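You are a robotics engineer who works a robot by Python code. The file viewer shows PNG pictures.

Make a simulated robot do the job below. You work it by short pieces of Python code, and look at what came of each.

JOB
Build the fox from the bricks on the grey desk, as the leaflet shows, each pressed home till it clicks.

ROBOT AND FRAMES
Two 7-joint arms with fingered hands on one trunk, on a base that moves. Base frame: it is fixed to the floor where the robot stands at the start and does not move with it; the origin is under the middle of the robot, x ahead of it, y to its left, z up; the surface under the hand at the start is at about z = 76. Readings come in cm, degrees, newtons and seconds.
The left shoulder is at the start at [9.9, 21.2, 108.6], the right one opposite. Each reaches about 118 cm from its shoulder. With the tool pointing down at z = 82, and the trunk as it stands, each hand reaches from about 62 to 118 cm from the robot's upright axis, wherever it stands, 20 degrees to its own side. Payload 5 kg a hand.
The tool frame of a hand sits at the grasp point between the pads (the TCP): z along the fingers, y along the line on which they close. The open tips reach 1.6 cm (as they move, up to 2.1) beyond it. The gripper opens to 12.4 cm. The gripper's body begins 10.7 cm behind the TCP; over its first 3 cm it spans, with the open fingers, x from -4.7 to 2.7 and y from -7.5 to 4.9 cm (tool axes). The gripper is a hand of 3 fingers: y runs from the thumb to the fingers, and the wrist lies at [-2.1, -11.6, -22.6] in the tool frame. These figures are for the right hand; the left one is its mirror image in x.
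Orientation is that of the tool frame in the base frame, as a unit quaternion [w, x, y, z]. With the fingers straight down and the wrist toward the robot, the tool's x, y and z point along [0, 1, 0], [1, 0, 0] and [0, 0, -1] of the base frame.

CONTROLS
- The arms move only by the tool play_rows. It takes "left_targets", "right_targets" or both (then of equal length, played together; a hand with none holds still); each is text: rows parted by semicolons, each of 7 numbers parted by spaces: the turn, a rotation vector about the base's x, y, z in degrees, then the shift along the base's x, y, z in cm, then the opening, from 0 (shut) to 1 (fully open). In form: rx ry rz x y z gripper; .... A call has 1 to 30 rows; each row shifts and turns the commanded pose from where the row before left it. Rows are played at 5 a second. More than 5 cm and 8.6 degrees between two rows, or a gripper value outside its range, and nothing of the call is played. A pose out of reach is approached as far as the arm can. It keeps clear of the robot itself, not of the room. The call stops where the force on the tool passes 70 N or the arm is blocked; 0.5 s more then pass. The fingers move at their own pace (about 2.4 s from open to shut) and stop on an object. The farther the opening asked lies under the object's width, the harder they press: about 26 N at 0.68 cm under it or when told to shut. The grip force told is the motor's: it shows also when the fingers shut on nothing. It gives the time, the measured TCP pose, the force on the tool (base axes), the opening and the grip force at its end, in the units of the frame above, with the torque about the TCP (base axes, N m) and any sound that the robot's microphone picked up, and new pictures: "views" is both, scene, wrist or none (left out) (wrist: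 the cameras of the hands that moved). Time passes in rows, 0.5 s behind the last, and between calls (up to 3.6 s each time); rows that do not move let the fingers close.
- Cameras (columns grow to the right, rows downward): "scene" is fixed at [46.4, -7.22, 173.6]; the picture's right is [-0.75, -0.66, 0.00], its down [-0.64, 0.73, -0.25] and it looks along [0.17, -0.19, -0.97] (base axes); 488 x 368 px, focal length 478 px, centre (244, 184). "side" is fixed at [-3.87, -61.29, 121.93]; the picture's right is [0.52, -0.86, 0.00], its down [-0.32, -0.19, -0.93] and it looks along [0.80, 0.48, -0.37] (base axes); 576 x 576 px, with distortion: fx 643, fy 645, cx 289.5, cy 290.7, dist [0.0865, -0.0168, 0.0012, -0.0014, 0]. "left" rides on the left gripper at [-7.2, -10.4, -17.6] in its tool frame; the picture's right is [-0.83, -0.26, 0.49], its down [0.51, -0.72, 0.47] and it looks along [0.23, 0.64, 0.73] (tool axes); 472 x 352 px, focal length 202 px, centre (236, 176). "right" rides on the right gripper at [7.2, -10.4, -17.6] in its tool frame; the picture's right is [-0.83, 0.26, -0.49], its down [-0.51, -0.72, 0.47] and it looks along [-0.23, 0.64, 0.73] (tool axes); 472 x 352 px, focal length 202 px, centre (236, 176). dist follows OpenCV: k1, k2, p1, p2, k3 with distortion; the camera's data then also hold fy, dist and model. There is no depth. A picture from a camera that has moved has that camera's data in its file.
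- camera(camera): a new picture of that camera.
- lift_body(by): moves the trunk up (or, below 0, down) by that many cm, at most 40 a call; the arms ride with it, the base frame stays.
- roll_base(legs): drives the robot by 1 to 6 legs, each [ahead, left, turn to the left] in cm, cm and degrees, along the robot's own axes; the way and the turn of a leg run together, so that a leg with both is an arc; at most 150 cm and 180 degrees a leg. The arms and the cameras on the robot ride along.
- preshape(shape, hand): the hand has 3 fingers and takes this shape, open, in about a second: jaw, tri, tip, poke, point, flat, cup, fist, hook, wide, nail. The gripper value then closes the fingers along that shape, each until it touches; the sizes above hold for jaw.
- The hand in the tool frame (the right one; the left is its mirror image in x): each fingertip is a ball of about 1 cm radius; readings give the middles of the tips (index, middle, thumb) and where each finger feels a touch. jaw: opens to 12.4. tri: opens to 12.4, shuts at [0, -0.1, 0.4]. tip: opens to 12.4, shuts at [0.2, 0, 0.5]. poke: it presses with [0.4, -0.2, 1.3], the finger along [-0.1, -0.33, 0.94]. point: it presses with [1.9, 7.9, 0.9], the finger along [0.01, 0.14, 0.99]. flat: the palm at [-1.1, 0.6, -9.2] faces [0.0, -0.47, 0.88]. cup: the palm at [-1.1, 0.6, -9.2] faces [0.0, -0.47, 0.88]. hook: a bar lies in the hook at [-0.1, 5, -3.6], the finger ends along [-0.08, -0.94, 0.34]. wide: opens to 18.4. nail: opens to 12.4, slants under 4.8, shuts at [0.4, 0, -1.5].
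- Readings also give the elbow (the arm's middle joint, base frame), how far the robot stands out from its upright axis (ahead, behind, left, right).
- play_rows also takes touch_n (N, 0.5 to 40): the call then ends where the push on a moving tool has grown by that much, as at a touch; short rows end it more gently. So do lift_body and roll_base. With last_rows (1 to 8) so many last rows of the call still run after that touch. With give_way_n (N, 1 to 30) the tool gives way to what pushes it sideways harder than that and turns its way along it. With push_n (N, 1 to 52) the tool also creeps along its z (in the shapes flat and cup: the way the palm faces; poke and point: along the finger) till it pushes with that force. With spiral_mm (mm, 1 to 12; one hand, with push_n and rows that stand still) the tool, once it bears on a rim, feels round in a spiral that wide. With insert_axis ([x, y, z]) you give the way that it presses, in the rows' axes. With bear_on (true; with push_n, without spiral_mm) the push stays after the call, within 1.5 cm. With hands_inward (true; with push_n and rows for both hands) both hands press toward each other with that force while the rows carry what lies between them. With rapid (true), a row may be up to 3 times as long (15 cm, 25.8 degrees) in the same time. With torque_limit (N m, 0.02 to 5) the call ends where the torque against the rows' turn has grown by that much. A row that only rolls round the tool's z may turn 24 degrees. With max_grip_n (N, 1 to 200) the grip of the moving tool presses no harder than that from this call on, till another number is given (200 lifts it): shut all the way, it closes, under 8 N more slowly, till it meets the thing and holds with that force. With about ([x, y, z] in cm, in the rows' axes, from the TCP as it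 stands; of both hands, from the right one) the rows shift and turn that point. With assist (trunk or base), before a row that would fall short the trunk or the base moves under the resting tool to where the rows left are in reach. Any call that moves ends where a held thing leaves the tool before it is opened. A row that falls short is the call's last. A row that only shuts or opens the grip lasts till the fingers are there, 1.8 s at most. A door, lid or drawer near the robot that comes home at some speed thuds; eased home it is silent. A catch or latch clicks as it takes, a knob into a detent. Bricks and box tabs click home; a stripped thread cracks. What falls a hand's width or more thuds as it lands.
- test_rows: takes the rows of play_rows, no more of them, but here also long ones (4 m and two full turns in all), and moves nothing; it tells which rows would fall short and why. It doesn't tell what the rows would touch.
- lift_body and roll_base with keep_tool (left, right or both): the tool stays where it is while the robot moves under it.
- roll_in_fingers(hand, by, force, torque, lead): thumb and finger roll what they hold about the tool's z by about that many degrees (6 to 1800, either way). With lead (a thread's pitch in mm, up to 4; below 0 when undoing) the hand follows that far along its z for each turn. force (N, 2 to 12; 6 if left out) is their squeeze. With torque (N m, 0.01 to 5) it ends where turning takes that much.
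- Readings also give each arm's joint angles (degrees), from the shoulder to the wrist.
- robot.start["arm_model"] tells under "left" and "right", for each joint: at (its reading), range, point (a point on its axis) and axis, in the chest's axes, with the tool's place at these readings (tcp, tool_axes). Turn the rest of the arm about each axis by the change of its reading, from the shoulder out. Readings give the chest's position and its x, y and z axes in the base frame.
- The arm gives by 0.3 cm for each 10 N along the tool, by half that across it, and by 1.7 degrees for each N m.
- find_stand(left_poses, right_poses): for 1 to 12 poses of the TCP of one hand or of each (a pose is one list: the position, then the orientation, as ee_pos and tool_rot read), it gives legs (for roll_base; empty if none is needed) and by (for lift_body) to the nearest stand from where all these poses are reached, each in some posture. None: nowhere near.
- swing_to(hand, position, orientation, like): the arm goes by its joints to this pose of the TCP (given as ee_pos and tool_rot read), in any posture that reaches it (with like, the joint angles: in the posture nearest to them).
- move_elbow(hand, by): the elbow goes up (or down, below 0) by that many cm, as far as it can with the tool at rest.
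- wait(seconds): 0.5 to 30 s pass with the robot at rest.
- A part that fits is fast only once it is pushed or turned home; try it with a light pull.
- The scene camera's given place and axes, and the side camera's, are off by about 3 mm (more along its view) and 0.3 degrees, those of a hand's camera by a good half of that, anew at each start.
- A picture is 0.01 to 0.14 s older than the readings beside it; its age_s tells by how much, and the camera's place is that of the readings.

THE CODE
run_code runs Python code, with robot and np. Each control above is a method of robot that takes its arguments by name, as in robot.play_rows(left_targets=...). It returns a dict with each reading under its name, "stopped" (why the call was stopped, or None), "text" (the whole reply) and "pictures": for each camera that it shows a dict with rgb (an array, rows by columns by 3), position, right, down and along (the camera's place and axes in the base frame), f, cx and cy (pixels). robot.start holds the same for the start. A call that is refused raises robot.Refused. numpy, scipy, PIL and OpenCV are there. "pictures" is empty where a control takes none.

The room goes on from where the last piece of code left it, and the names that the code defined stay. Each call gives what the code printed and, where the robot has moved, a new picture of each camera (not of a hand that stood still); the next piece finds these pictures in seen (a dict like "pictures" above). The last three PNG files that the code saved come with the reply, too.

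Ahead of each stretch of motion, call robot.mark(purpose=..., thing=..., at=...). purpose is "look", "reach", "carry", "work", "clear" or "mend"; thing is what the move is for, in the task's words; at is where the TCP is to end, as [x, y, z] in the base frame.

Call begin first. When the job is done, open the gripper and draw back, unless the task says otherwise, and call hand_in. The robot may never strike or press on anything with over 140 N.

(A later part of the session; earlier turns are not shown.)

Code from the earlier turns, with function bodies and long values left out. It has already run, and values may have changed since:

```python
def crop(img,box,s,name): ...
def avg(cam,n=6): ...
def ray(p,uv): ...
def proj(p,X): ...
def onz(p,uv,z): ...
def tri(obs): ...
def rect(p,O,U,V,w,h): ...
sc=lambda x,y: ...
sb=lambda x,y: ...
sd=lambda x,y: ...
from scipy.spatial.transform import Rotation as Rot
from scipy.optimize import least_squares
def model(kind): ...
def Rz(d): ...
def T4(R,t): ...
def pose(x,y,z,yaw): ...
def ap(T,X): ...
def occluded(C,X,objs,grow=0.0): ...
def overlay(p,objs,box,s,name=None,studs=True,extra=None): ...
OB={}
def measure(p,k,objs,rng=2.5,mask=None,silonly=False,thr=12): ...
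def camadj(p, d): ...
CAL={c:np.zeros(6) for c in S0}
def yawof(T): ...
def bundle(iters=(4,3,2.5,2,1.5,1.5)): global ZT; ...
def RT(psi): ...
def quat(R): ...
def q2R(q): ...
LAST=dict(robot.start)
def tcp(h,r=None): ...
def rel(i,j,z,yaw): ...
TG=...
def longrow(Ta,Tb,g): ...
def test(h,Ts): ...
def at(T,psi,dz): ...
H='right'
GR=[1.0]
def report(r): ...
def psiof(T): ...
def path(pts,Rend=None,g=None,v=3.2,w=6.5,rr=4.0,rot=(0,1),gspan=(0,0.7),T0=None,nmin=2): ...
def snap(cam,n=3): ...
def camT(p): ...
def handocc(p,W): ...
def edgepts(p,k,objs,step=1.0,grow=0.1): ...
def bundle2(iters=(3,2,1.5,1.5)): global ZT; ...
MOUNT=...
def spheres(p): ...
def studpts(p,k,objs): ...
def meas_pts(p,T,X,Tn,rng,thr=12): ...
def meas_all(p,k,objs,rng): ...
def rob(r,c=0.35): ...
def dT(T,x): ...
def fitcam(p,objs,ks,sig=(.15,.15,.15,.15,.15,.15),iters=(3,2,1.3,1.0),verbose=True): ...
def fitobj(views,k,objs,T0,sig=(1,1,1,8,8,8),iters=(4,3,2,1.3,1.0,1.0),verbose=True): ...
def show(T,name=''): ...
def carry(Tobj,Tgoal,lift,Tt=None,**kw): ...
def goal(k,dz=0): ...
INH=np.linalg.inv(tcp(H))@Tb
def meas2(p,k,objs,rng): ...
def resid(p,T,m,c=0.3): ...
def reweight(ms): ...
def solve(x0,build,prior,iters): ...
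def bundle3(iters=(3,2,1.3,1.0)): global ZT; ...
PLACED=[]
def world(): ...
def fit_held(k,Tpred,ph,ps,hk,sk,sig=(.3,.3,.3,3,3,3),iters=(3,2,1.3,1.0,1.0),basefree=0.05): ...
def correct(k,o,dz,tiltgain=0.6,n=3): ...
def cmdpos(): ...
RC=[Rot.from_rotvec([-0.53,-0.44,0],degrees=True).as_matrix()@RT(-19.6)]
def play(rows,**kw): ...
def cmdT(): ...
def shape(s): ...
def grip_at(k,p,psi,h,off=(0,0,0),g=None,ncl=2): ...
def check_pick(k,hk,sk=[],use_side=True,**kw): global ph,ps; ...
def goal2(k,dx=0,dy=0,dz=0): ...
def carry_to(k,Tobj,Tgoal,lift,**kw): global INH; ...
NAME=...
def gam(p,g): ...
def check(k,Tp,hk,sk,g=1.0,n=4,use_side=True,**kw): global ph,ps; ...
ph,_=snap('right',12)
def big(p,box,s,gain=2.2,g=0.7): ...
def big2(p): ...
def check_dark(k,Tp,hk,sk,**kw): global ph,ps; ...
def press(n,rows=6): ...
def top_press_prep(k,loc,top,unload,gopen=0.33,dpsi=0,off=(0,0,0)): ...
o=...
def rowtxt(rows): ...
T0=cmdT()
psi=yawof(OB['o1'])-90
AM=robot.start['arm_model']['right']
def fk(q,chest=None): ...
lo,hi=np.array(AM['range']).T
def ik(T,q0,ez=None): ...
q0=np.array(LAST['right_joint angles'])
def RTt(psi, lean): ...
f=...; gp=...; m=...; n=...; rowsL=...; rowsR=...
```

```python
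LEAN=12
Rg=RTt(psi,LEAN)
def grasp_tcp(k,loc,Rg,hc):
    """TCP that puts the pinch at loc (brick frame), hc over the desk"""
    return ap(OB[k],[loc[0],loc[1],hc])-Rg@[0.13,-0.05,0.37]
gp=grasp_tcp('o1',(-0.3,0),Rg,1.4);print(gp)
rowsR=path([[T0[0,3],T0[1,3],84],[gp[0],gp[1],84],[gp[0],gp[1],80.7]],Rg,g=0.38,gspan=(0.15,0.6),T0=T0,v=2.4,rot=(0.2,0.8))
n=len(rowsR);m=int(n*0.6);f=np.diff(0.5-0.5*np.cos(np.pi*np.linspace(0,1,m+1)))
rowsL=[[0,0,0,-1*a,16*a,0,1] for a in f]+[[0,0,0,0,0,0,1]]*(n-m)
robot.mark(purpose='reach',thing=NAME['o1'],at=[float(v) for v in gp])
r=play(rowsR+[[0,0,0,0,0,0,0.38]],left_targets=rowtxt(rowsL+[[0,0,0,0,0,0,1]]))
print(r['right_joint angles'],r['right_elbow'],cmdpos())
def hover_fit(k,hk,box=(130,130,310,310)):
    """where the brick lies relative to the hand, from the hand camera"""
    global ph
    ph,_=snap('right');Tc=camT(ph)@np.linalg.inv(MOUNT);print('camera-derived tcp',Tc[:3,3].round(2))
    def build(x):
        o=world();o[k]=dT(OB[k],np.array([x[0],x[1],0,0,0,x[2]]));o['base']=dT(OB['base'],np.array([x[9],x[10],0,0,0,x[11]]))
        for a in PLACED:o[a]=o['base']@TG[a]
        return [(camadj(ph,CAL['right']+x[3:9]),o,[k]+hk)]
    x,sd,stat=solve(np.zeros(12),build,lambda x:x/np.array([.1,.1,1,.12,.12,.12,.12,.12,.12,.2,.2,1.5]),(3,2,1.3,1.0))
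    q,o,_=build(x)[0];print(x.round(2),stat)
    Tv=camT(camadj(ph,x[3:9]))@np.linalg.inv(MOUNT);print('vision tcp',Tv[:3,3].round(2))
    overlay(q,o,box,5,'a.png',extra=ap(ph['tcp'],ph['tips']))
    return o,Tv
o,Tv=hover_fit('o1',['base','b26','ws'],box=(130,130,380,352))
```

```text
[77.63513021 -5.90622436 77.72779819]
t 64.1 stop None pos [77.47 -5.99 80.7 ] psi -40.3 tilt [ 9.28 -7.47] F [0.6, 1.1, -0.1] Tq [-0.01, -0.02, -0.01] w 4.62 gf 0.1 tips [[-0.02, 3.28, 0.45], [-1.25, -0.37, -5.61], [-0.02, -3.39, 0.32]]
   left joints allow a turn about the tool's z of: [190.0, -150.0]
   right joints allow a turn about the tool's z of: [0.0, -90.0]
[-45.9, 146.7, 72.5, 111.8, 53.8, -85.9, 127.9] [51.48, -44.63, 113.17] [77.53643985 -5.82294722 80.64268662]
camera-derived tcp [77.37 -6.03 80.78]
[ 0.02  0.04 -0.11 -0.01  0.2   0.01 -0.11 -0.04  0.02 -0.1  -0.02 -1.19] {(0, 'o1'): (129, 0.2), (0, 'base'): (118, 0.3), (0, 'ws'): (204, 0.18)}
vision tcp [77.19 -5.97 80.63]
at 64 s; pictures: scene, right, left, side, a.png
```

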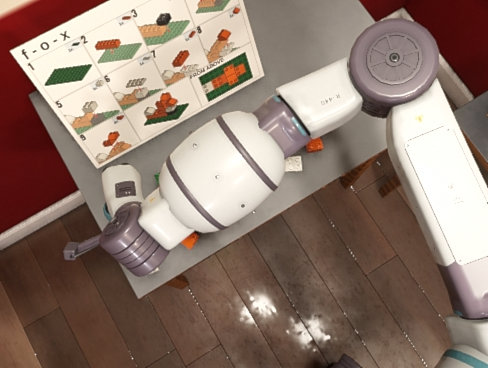

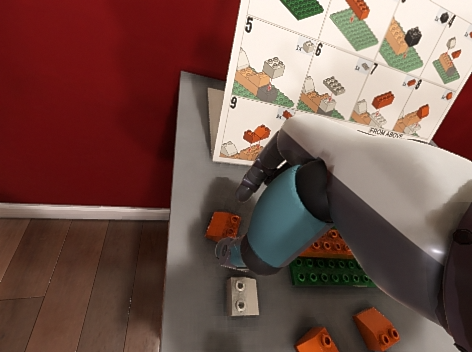

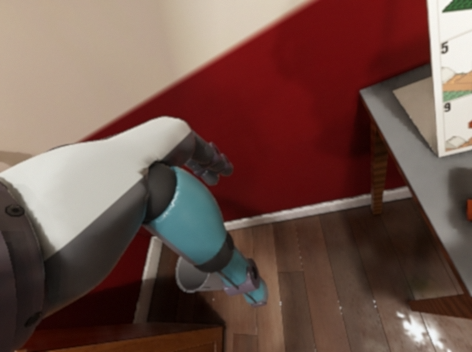

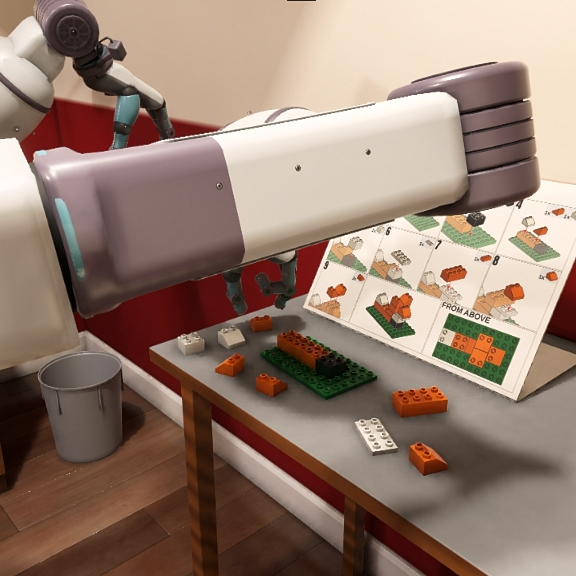

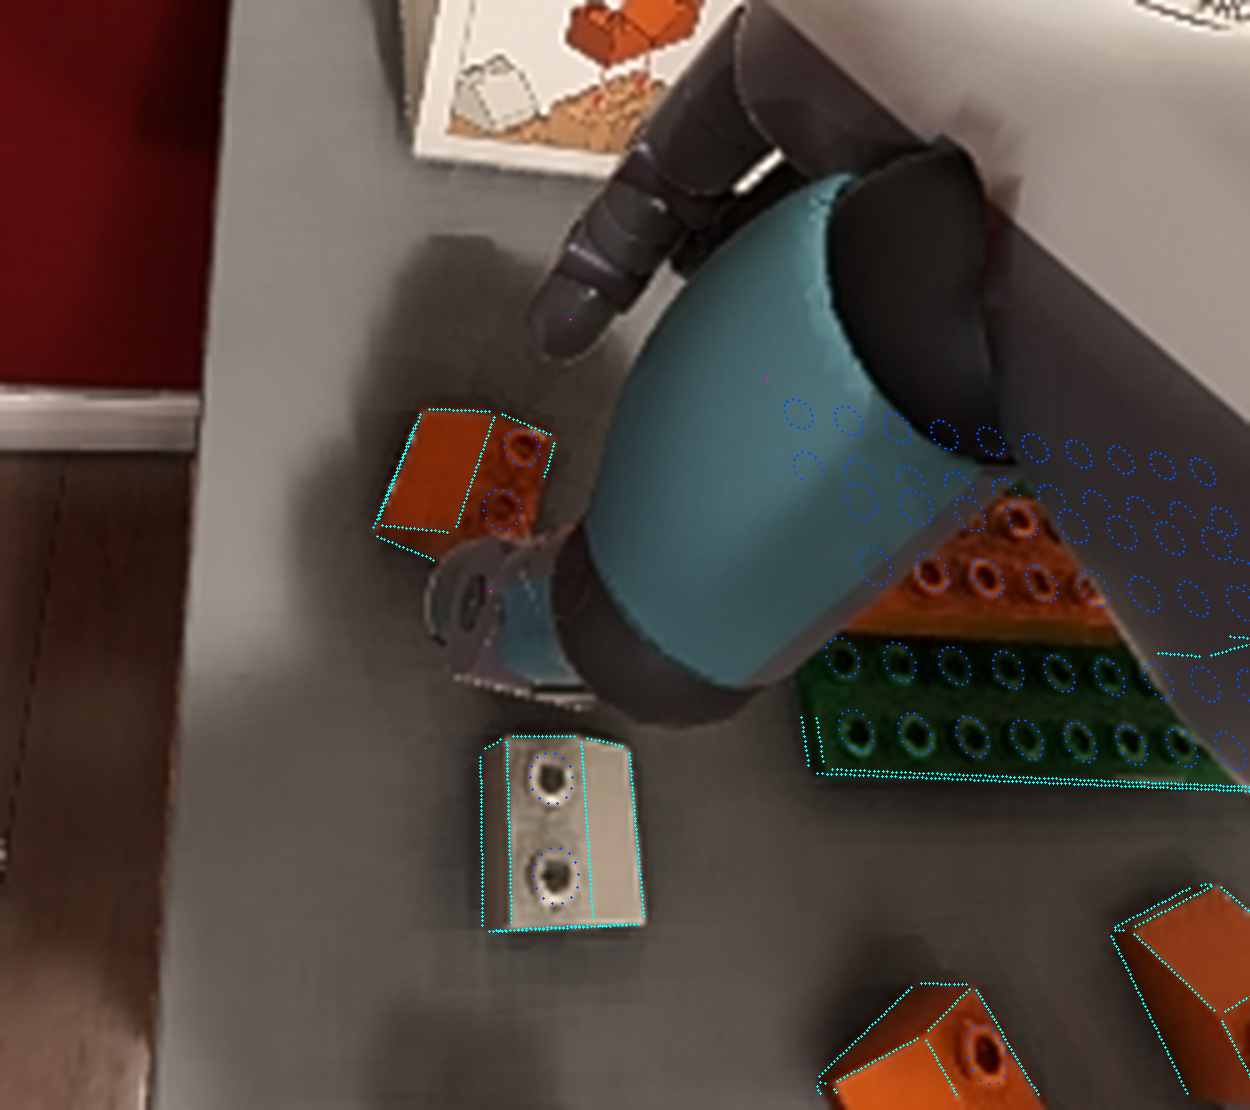

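```python
def est_tcp(Tv):
    return 0.5*(tcp(H)[:3,3]+Tv[:3,3])
def descend_grip(k,o,Tv,loc,Rg,hc,g=0.35,ncl=2):
    OB[k]=o[k];gp=grasp_tcp(k,loc,Rg,hc);d=gp-est_tcp(Tv);print('down by',d.round(2))
    rv=Rot.from_matrix(Rg@RC[0].T).as_rotvec(degrees=True)
    fz=[0.25,0.4,0.25,0.1];fl=[0.5,0.4,0.1,0];g0=GR[0]
    rows=[[*(rv*fl[i]),d[0]*fl[i],d[1]*fl[i],d[2]*fz[i],g0+(g-g0)*(i+1)/4] for i in range(4)]+[[0,0,0,0,0,0,0]]*ncl
    t=robot.test_rows(right_targets=rowtxt(rows))['text'].split('\n')[0];print(t)
    assert t.startswith('every')
    r=play(rows);print(r.get('right_touch'));return r
r=descend_grip('o1',o,Tv,(-0.3,0),Rg,1.42)
o=check_pick('o1',['base','ws'],['base','b26'],basefree=0.2)
```

```text
down by [ 0.33  0.11 -2.92]
every row is in reach
t 66.9 stop None pos [77.75 -5.68 77.74] psi -40.3 tilt [ 9.28 -7.47] F [-0.2, -0.5, 0.0] Tq [0.0, 0.0, -0.01] w 2.51 gf 25.5 tips [[0.19, 2.1, 0.49], [-1.31, -0.43, -6.7], [-0.15, -2.31, 0.29]]
   right joints allow a turn about the tool's z of: [0.0, -90.0]
[[0.17, 1.59, 0.48], None, [-0.07, -1.72, 0.34]]
held d [-0.14  0.03 -0.05 -0.74  1.18  2.7 ] sd [0.05 0.04 0.05 1.63 1.48 0.7 ] cam [ 0.05  0.19  0.08 -0.11 -0.01  0.11] base [-0.01  0.01  0.07]
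{(0, 'o1'): (74, 0.13), (0, 'base'): (110, 0.24), (0, 'ws'): (216, 0.14), (1, 'o1'): (49, 0.29), (1, 'base'): (595, 0.25), (1, 'b26'): (102, 0.24)}
held in its seat frame: [16.58 -1.02 -2.61] yaw -15.5 tilt(own x,y) [0.4 1.3]
world [77.8  -5.42 75.95] yaw 52.3 tilt(own x,y) [0.4 1.3]
moved by [-0.07  0.13 -0.05] yaw 2.7 tilt(own x,y) [0.4 1.3]
at 67 s; pictures: scene, right, side, a.png
```

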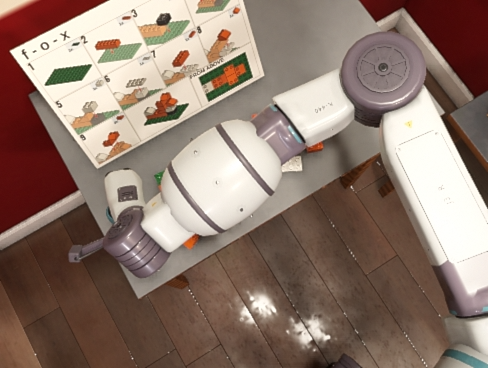

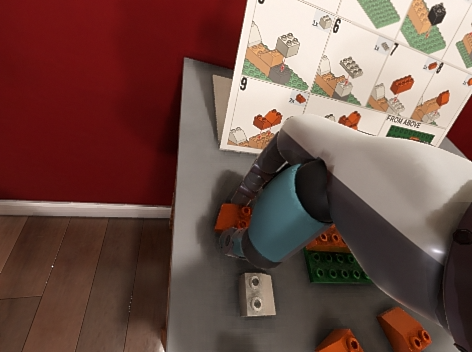

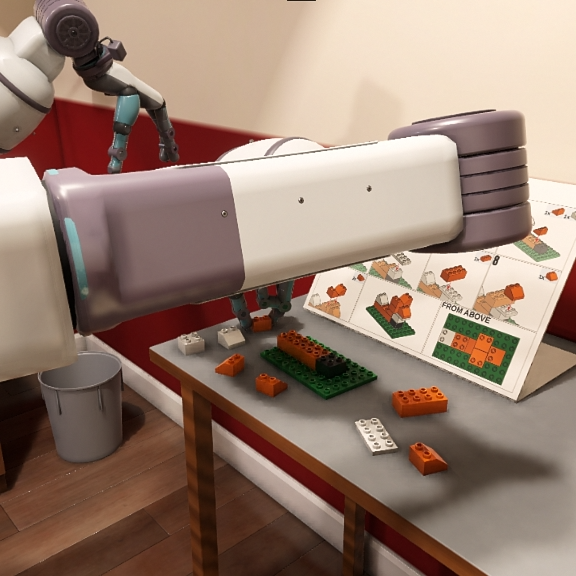

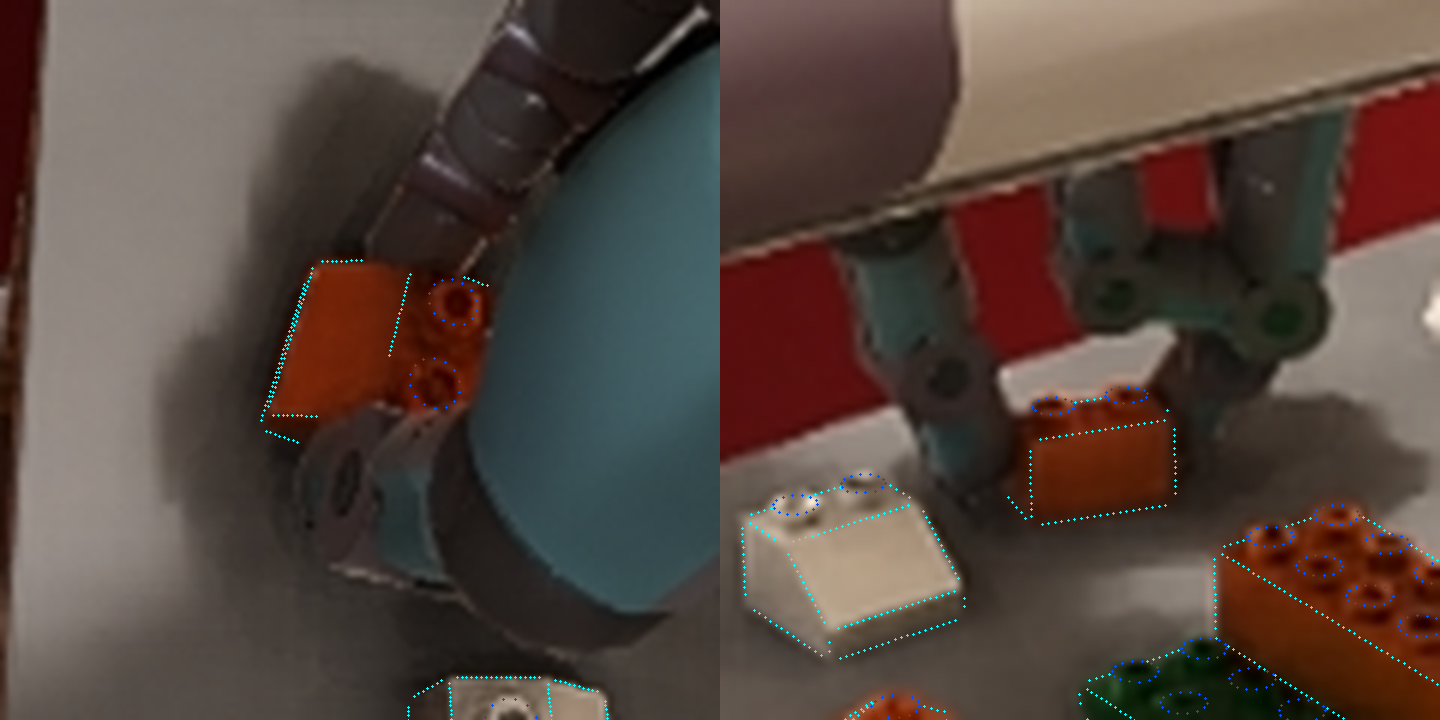

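```python
Tb=pose(*o['o1'][:2,3],76.0,yawof(o['o1']))
rows,G=carry(Tb,goal('o1',0.8),2.0,v=2.2);print(robot.test_rows(right_targets=rowtxt(rows))['text'].split('\n')[0])
r=carry_to('o1',Tb,goal('o1',0.8),2.0,v=2.2)
o=check('o1',tcp(H)@INH,['base','b26','ws','o2','o3'],['base','b26'],g=0.7,basefree=0.2,sig=(.3,.3,.2,2,2,3))
```

```text
every row is in reach
t 70.1 stop None pos [ 70.8  -20.59  81.14] psi -24.8 tilt [10.89 -4.89] F [0.3, 0.3, 0.2] Tq [0.02, -0.02, 0.01] w 2.5 gf 25.6 tips [[0.19, 2.1, 0.49], [-1.14, -0.3, -7.08], [-0.04, -2.43, 0.26]]
   right joints allow a turn about the tool's z of: [80.0, -60.0]
held d [ 0.01  0.08  0.05 -0.14 -0.43 -1.03] sd [0.08 0.06 0.16 1.17 1.33 0.63] cam [-0.11  0.14  0.02 -0.04  0.07 -0.06] base [0.   0.01 0.11]
{(0, 'o1'): (90, 0.2), (0, 'base'): (582, 0.15), (0, 'b26'): (296, 0.13), (0, 'ws'): (241, 0.12), (0, 'o2'): (244, 0.25), (0, 'o3'): (193, 0.12), (1, 'base'): (509, 0.18), (1, 'b26'): (35, 0.25)}
held in its seat frame: [ 0.2  -0.12  0.9 ] yaw -1.1 tilt(own x,y) [-0.6 -0.1]
world [ 70.79 -20.24  79.45] yaw 66.7 tilt(own x,y) [-0.6 -0.1]
at 70 s; pictures: scene, right, side, a.png
```

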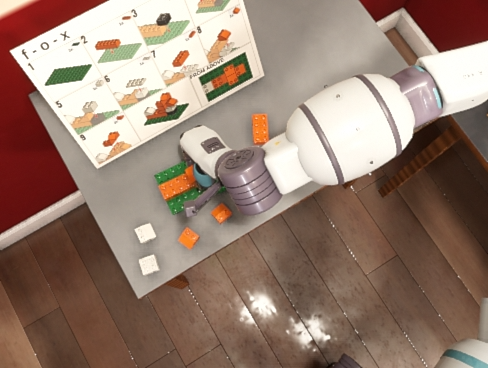

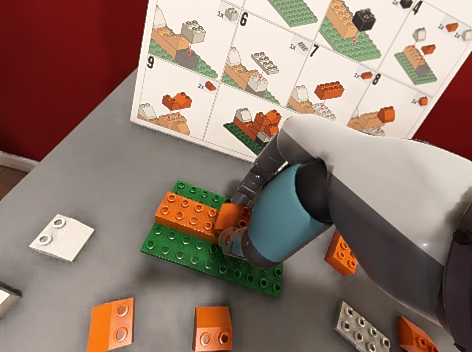

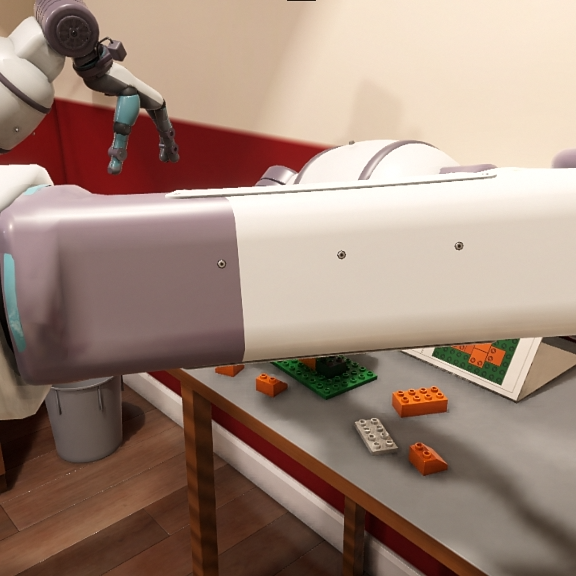

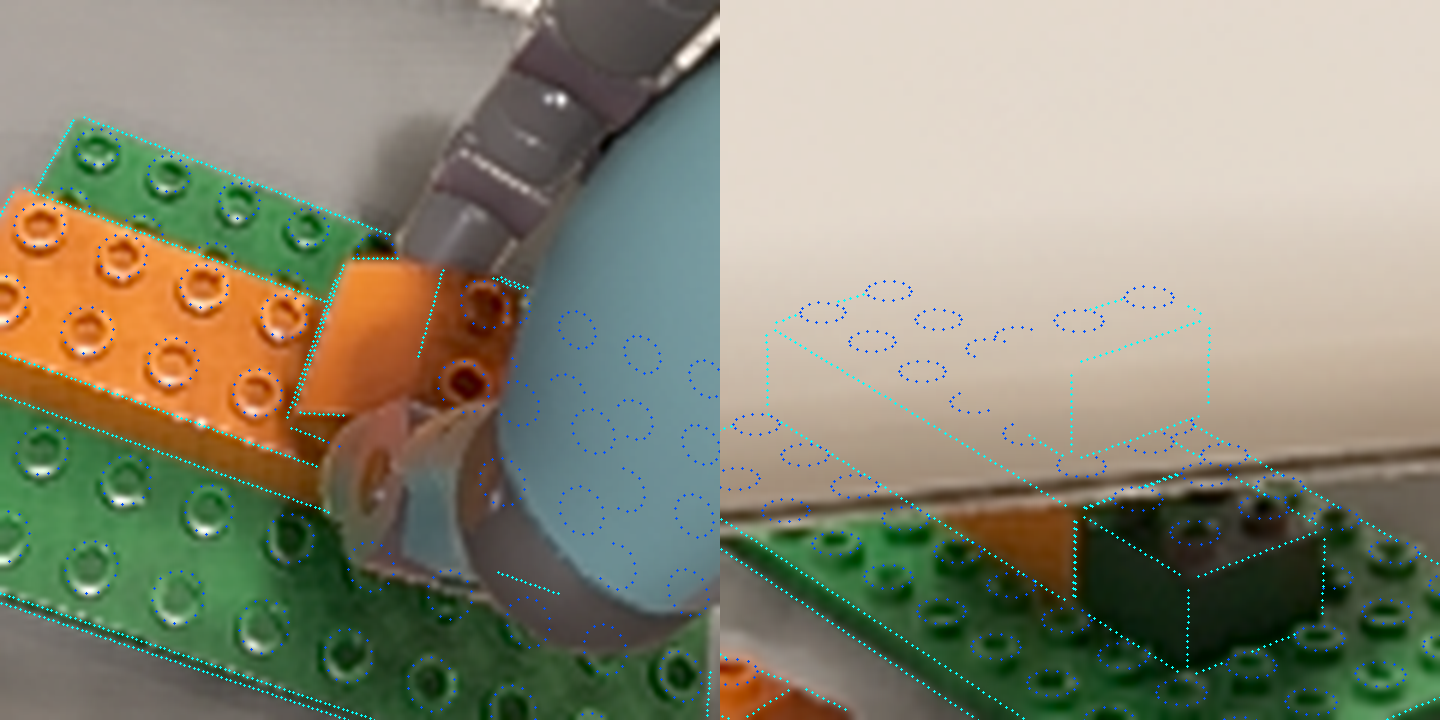

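```python
OB['base']=o['base']
INH=np.linalg.inv(tcp(H))@o['o1']
rows=correct('o1',o,0.45,tiltgain=0.3)
robot.mark(purpose='work',thing=NAME['o1'],at=[float(v) for v in goal('o1')[:3,3]+[0,0,1.75]])
r=play(rows);print(r['right_elbow'])
o=check('o1',goal('o1',0.43),['base','b26','ws','o2','o3'],[],g=0.7,basefree=0.1,sig=(.3,.3,.06,1.5,1.5,2),use_side=False)
```

```text
correction [0.06 0.18 1.14] [-0.17 -0.14 -0.45]
t 71.1 stop None pos [ 70.57 -20.81  80.77] psi -23.8 tilt [10.91 -4.54] F [0.6, -0.2, 0.9] Tq [0.01, 0.01, -0.03] w 2.5 gf 25.7 tips [[0.19, 2.1, 0.49], [-1.14, -0.3, -7.08], [-0.04, -2.43, 0.26]]
   right joints allow a turn about the tool's z of: [80.0, -60.0]
[36.73, -60.57, 111.0]
held d [ 0.05 -0.08  0.   -0.17  0.5   1.4 ] sd [0.04 0.03 0.06 1.02 1.04 0.74] cam [ 0.03  0.13  0.01 -0.01 -0.02 -0.11] base [ 0.   -0.    0.01]
{(0, 'o1'): (99, 0.24), (0, 'base'): (561, 0.15), (0, 'b26'): (302, 0.13), (0, 'ws'): (241, 0.12), (0, 'o2'): (270, 0.22), (0, 'o3'): (229, 0.16)}
held in its seat frame: [-0.06 -0.07  0.43] yaw 1.4 tilt(own x,y) [0.4 0.3]
world [ 70.66 -20.47  78.99] yaw 69.2 tilt(own x,y) [0.4 0.3]
at 71 s; pictures: scene, right, side, a.png
```

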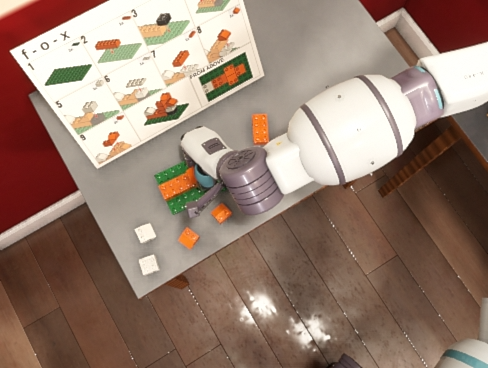

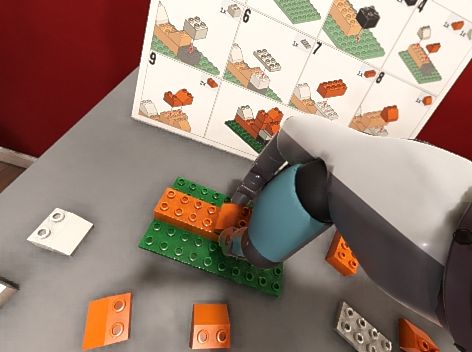

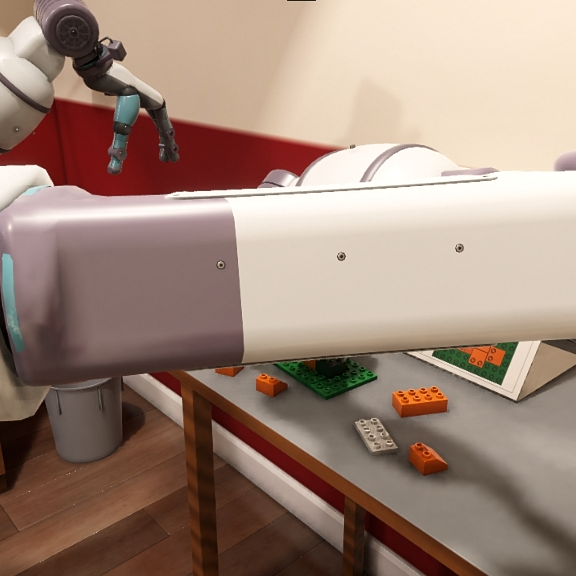

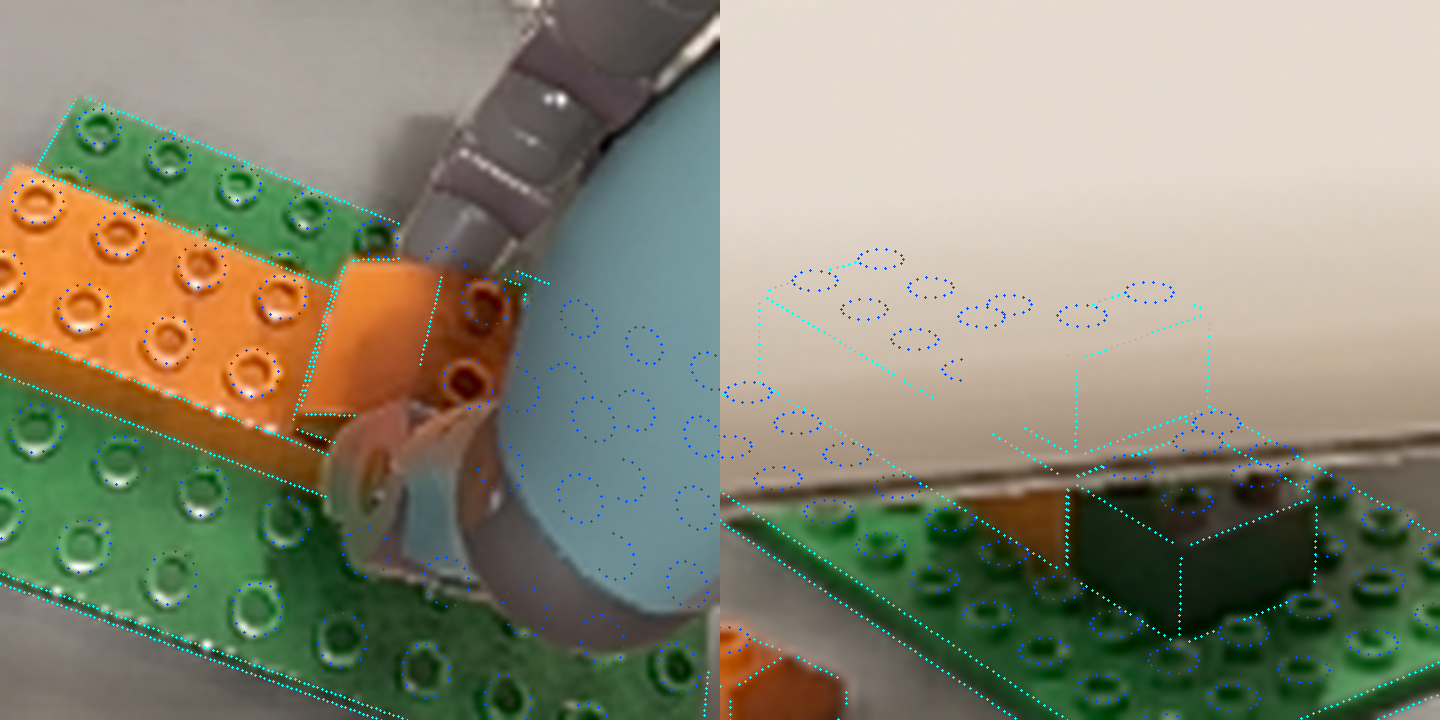

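```python
d=goal('o1')[:3,:3]@[0.05,0.06,0]
rows=[[0,0,-0.6,d[0],d[1],-0.05,0]]+[[0,0,0,0,0,-0.2,0]]*9
r=play(rows,touch_n=26);print(r.get('right_touch'),cmdpos())
o=check('o1',goal('o1',0.1),['base','b26','ws','o2','o3'],[],g=0.7,basefree=0.2,sig=(.05,.05,.2,2,2,1),use_side=False)
```

```text
t 73.9 stop stopped in row 10 (right hand): the force on the tool changed by as much as was asked; the commanded pose now lies on the row's line, as far along as the tool got pos [ 70.47 -21.01  80.19] psi -24.2 tilt [10.98 -4.93] F [1.6, -1.4, 5.9] Tq [0.03, 0.0, -0.03] w 2.54 gf 25.4 tips [[0.19, 2.1, 0.49], [-1.14, -0.3, -7.08], [-0.04, -2.43, 0.26]]
   right joints allow a turn about the tool's z of: [80.0, -60.0]
   heard: click
   stopped in row 10 (right hand): the force on the tool changed by as much as was asked; the commanded pose now lies on the row's line, as far along as the tool got
[[0.23, 1.48, 0.46], None, [-0.02, -1.7, 0.28]] [ 70.50414337 -20.82367884  79.97185819]
held d [-0.06 -0.13  0.02 -0.86 -0.42 -0.44] sd [0.04 0.03 0.09 1.03 1.11 0.58] cam [ 0.05 -0.03  0.02  0.04  0.07 -0.14] base [-0.05 -0.15  0.15]
{(0, 'o1'): (105, 0.26), (0, 'base'): (557, 0.18), (0, 'b26'): (296, 0.13), (0, 'ws'): (256, 0.12), (0, 'o2'): (268, 0.21), (0, 'o3'): (226, 0.13)}
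held in its seat frame: [0.02 0.01 0.12] yaw -0.6 tilt(own x,y) [-0.7  0.6]
world [ 70.55 -20.51  78.67] yaw 67.4 tilt(own x,y) [-0.7  0.6]
at 74 s; pictures: scene, right, side, a.png
```

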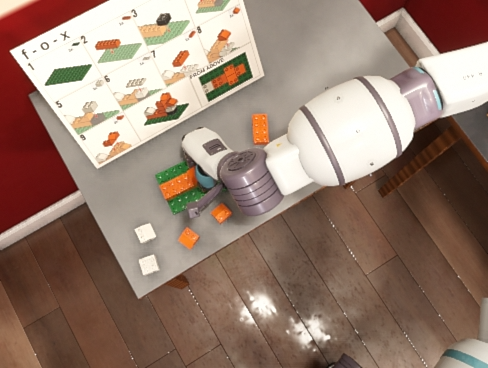

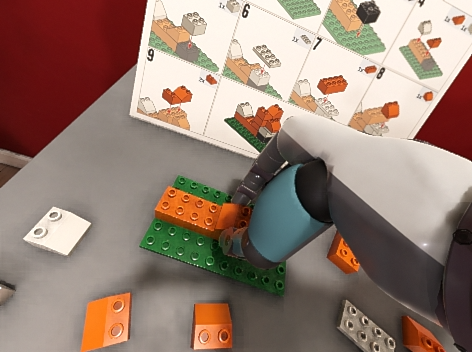

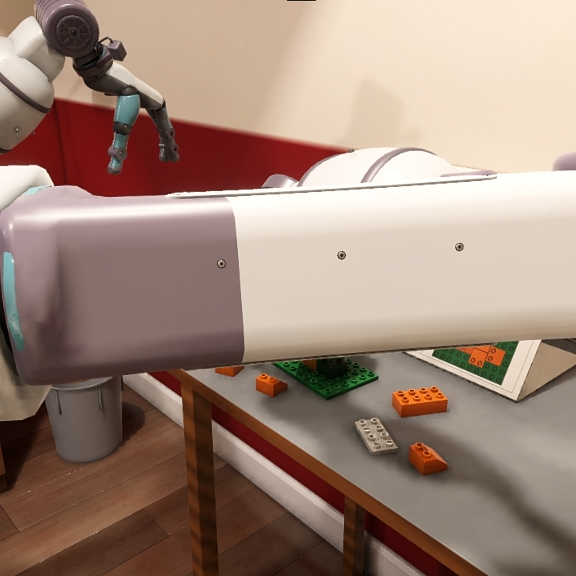

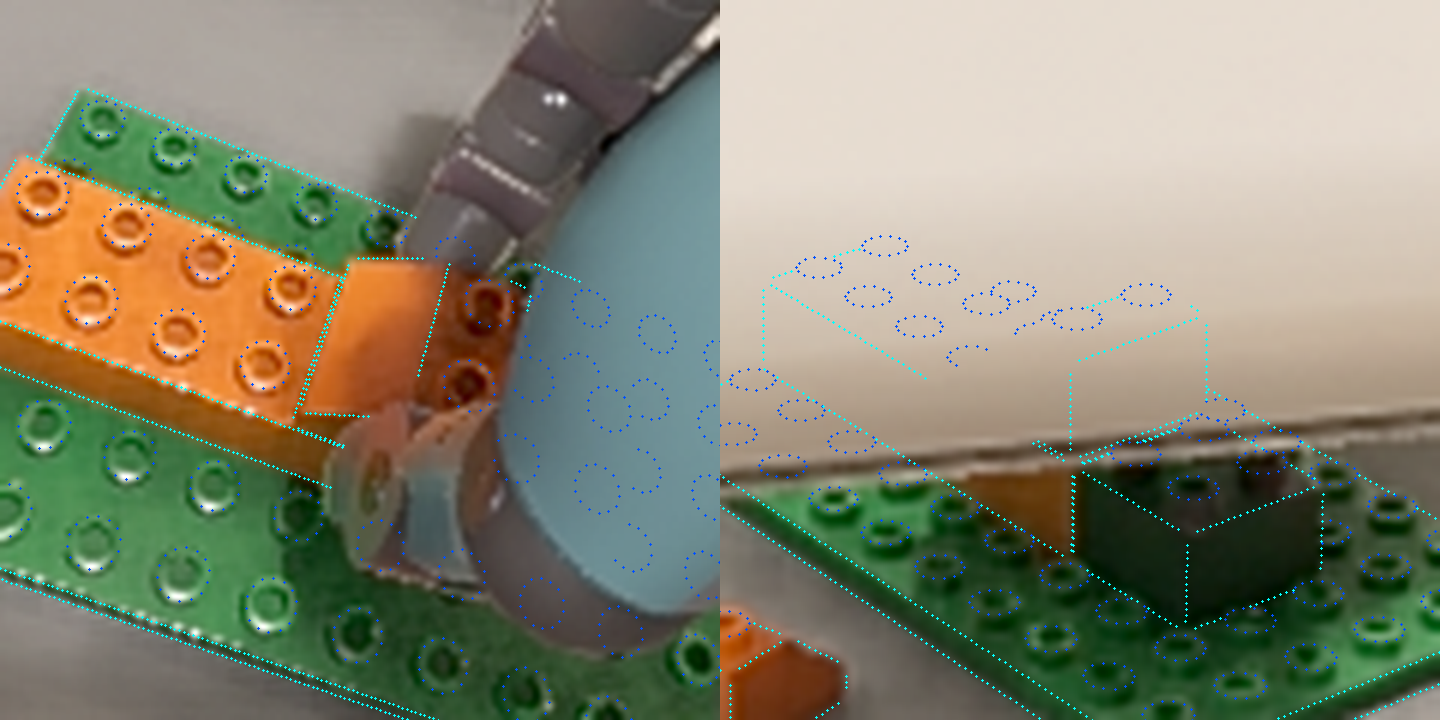

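```python
def placed(k,o):
    OB['base']=o['base'];PLACED.append(k)
    for a in PLACED:OB[a]=goal(a)
placed('o1',o)
def go_next(prev,k,Rg,loc,hc,g,zt,unload=0.2,zh=80.6,gopen=None,v=2.4,rot=(0.25,0.85)):
    gopen=g if gopen is None else gopen
    T0=cmdT();gp=grasp_tcp(k,loc,Rg,hc)
    pre=[[0,0,0,0,0,unload,GR[0]]]*(unload>0.03)+[[0,0,0,0,0,0,gopen]]
    T0[2,3]+=unload*(unload>0.03);g0=GR[0];GR[0]=gopen
    rows=path([[T0[0,3],T0[1,3],zt],[gp[0],gp[1],zt],[gp[0],gp[1],zh]],Rg,g=g,gspan=(0.3,0.7),T0=T0,v=v,rot=rot,rr=3.0)+[[0,0,0,0,0,0,g]];GR[0]=g0
    t=robot.test_rows(right_targets=rowtxt(pre+rows))['text'].split('\n')[0];print(t,len(rows))
    assert t.startswith('every')
    robot.mark(purpose='clear',thing=NAME[prev],at=[float(T0[0,3]),float(T0[1,3]),float(T0[2,3])]);play(pre)
    robot.mark(purpose='reach',thing=NAME[k],at=[float(a) for a in gp]);r=play(rows);print(r['right_joint angles'],r['right_elbow']);return r
Rg=RTt(yawof(OB['ws'])+90,12)
r=go_next('o1','ws',Rg,(-0.25,0),1.45,0.32,84.2,gopen=0.34)
o,Tv=hover_fit('ws',['base','b26','wb','o2'],box=(130,130,380,352))
```

```text
every row is in reach 14
t 75.6 stop None pos [ 70.39 -20.88  80.1 ] psi -24.2 tilt [10.95 -4.68] F [-0.7, 1.1, 0.1] Tq [0.0, 0.06, 0.01] w 4.36 gf 0.1 tips [[0.18, 3.11, 0.54], [-1.18, -0.44, -6.01], [0.06, -3.16, 0.24]]
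   right joints allow a turn about the tool's z of: [80.0, -60.0]
t 78.6 stop None pos [70.7  -4.79 80.67] psi -21.3 tilt [10.85 -4.27] F [0.3, -0.2, -0.2] Tq [-0.02, 0.01, 0.01] w 4.14 gf 0.0 tips [[0.13, 2.99, 0.5], [-1.24, -0.38, -5.73], [-0.01, -3.11, 0.31]]
   right joints allow a turn about the tool's z of: [30.0, -70.0]
[-47.4, 140.2, 74.5, 123.2, 48.7, -79.9, 116.1] [48.86, -48.82, 112.06]
camera-derived tcp [70.64 -4.62 80.67]
[-0.03 -0.01  0.64  0.18  0.26  0.16 -0.03 -0.02 -0.06 -0.12  0.05 -0.02] {(0, 'ws'): (97, 0.15), (0, 'base'): (110, 0.14), (0, 'wb'): (206, 0.12), (0, 'o2'): (200, 0.16)}
vision tcp [70.5  -4.87 80.46]
at 79 s; pictures: scene, right, side, a.png
```

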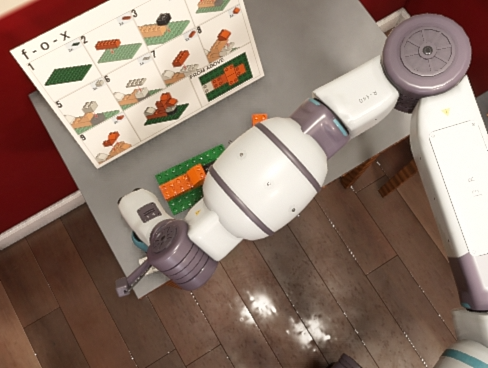

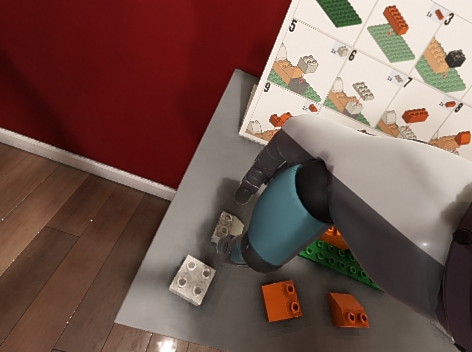

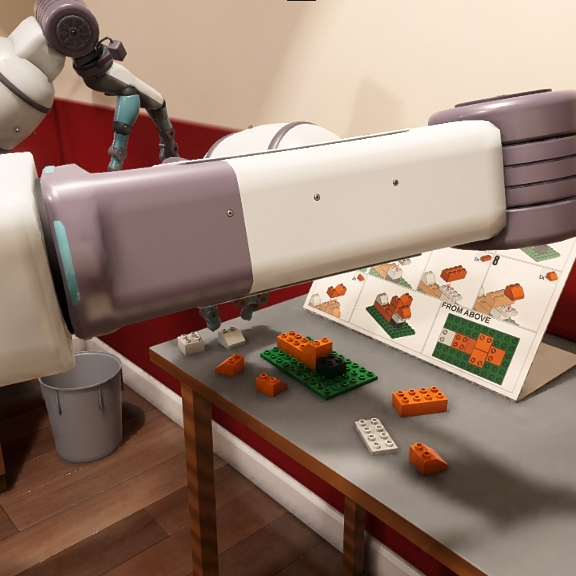

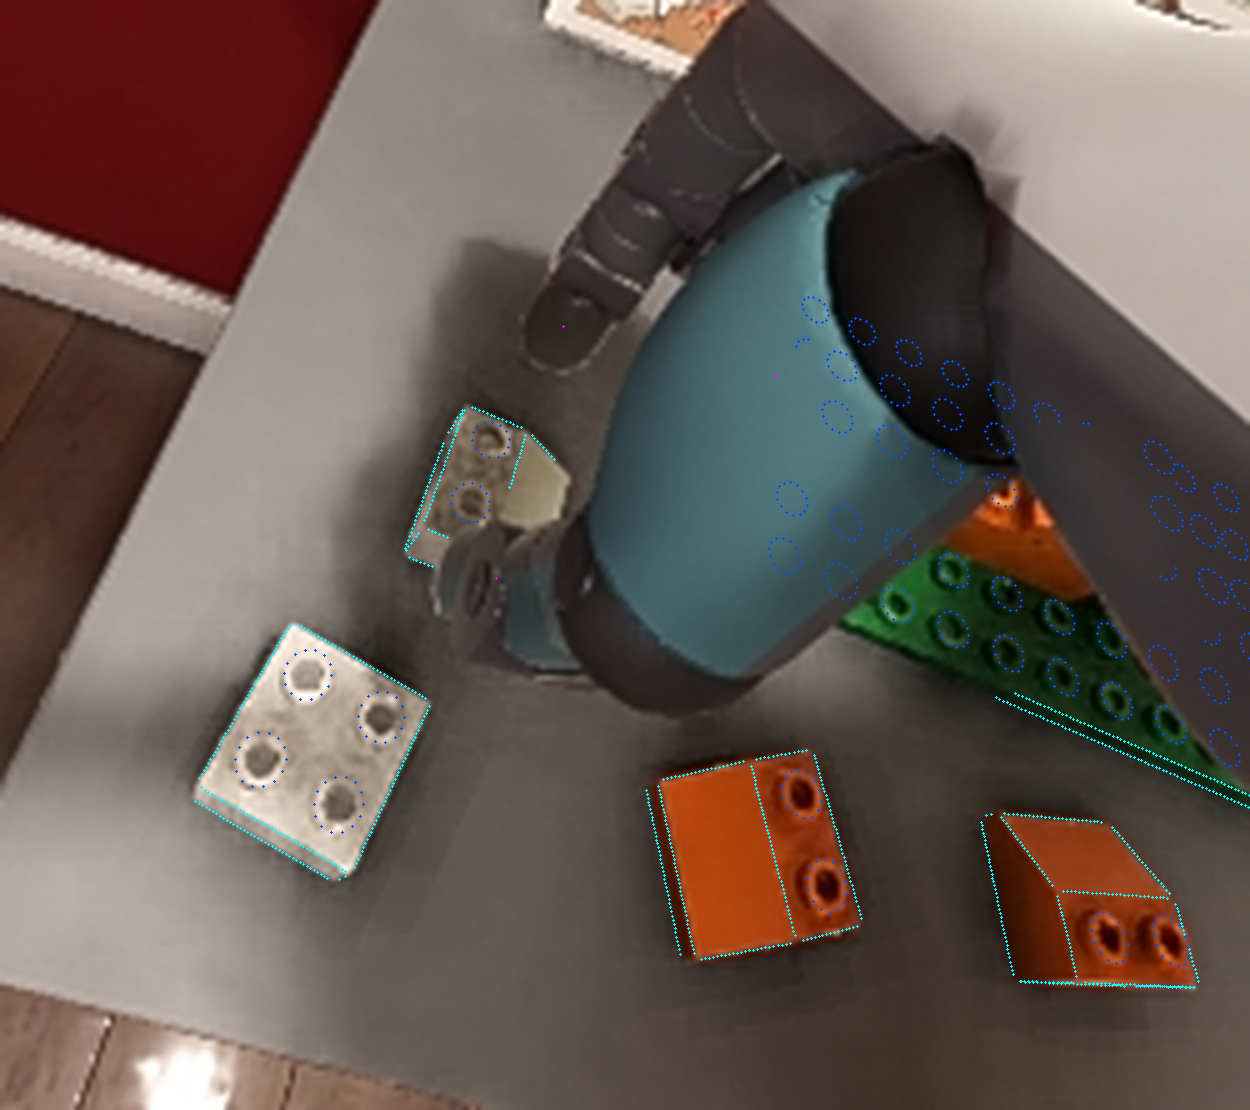

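```python
def side_verify(ks,box=(250,305,385,405),name='b.png'):
    p,_=snap('side',6);p.pop('tips');p=gam(p,0.7);B0=OB['base'].copy();q=camadj(p,CAL['side'])
    def build(x):
        o=dict(OB);o['base']=dT(B0,np.array([x[0],x[1],0,0,0,x[2]]))
        for i,a in enumerate(PLACED):o[a]=o['base']@TG[a]@pose(0,0,x[3+i],0)
        return [(q,o,['base']+ks)]
    x,sd,stat=solve(np.zeros(3+len(PLACED)),build,lambda x:x/np.r_[.3,.3,2,[.2]*len(PLACED)],(2,1.3,1.0))
    print('base',x[:3].round(2),'heights over the seat',{a:round(float(x[3+i]),2) for i,a in enumerate(PLACED)})
    overlay(q,world(),box,9,name,studs=False)
side_verify(['b26','blk','o1'])
r=descend_grip('ws',o,Tv,(-0.25,0.06),Rg,1.45,g=0.32)
o=check_pick('ws',['base','wb','o2'],['base','b26'],basefree=0.2)
```

```text
base [-0.09  0.07  0.06] heights over the seat {'b26': -0.02, 'blk': -0.01, 'o1': -0.05}
down by [ 0.05 -0.02 -2.79]
every row is in reach
t 80.9 stop None pos [70.63 -4.69 77.67] psi -21.5 tilt [11.03 -4.16] F [-0.3, 0.3, 0.0] Tq [0.02, 0.04, -0.03] w 2.66 gf 25.3 tips [[0.2, 2.06, 0.5], [-1.19, -0.43, -6.45], [-0.11, -2.35, 0.33]]
   right joints allow a turn about the tool's z of: [30.0, -80.0]
[[0.27, 1.5, 0.54], None, [0.06, -1.6, 0.31]]
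held d [-0.08  0.04  0.07 -0.38  0.07  2.68] sd [0.04 0.02 0.03 0.72 1.02 0.57] cam [ 0.15  0.21  0.05 -0.05  0.01 -0.09] base [-0.1   0.07  0.08]
{(0, 'ws'): (90, 0.12), (0, 'base'): (37, 0.21), (0, 'wb'): (152, 0.09), (0, 'o2'): (222, 0.22), (1, 'ws'): (57, 0.08), (1, 'base'): (611, 0.2), (1, 'b26'): (167, 0.22)}
held in its seat frame: [-8.11 -5.84 -2.49] yaw 3.8 tilt(own x,y) [ 0.1 -0.4]
world [70.46 -4.81 76.07] yaw -108.1 tilt(own x,y) [ 0.1 -0.4]
moved by [-0.01 -0.08  0.07] yaw 2.7 tilt(own x,y) [ 0.1 -0.4]
at 81 s; pictures: scene, right, side, b.png, a.png
```

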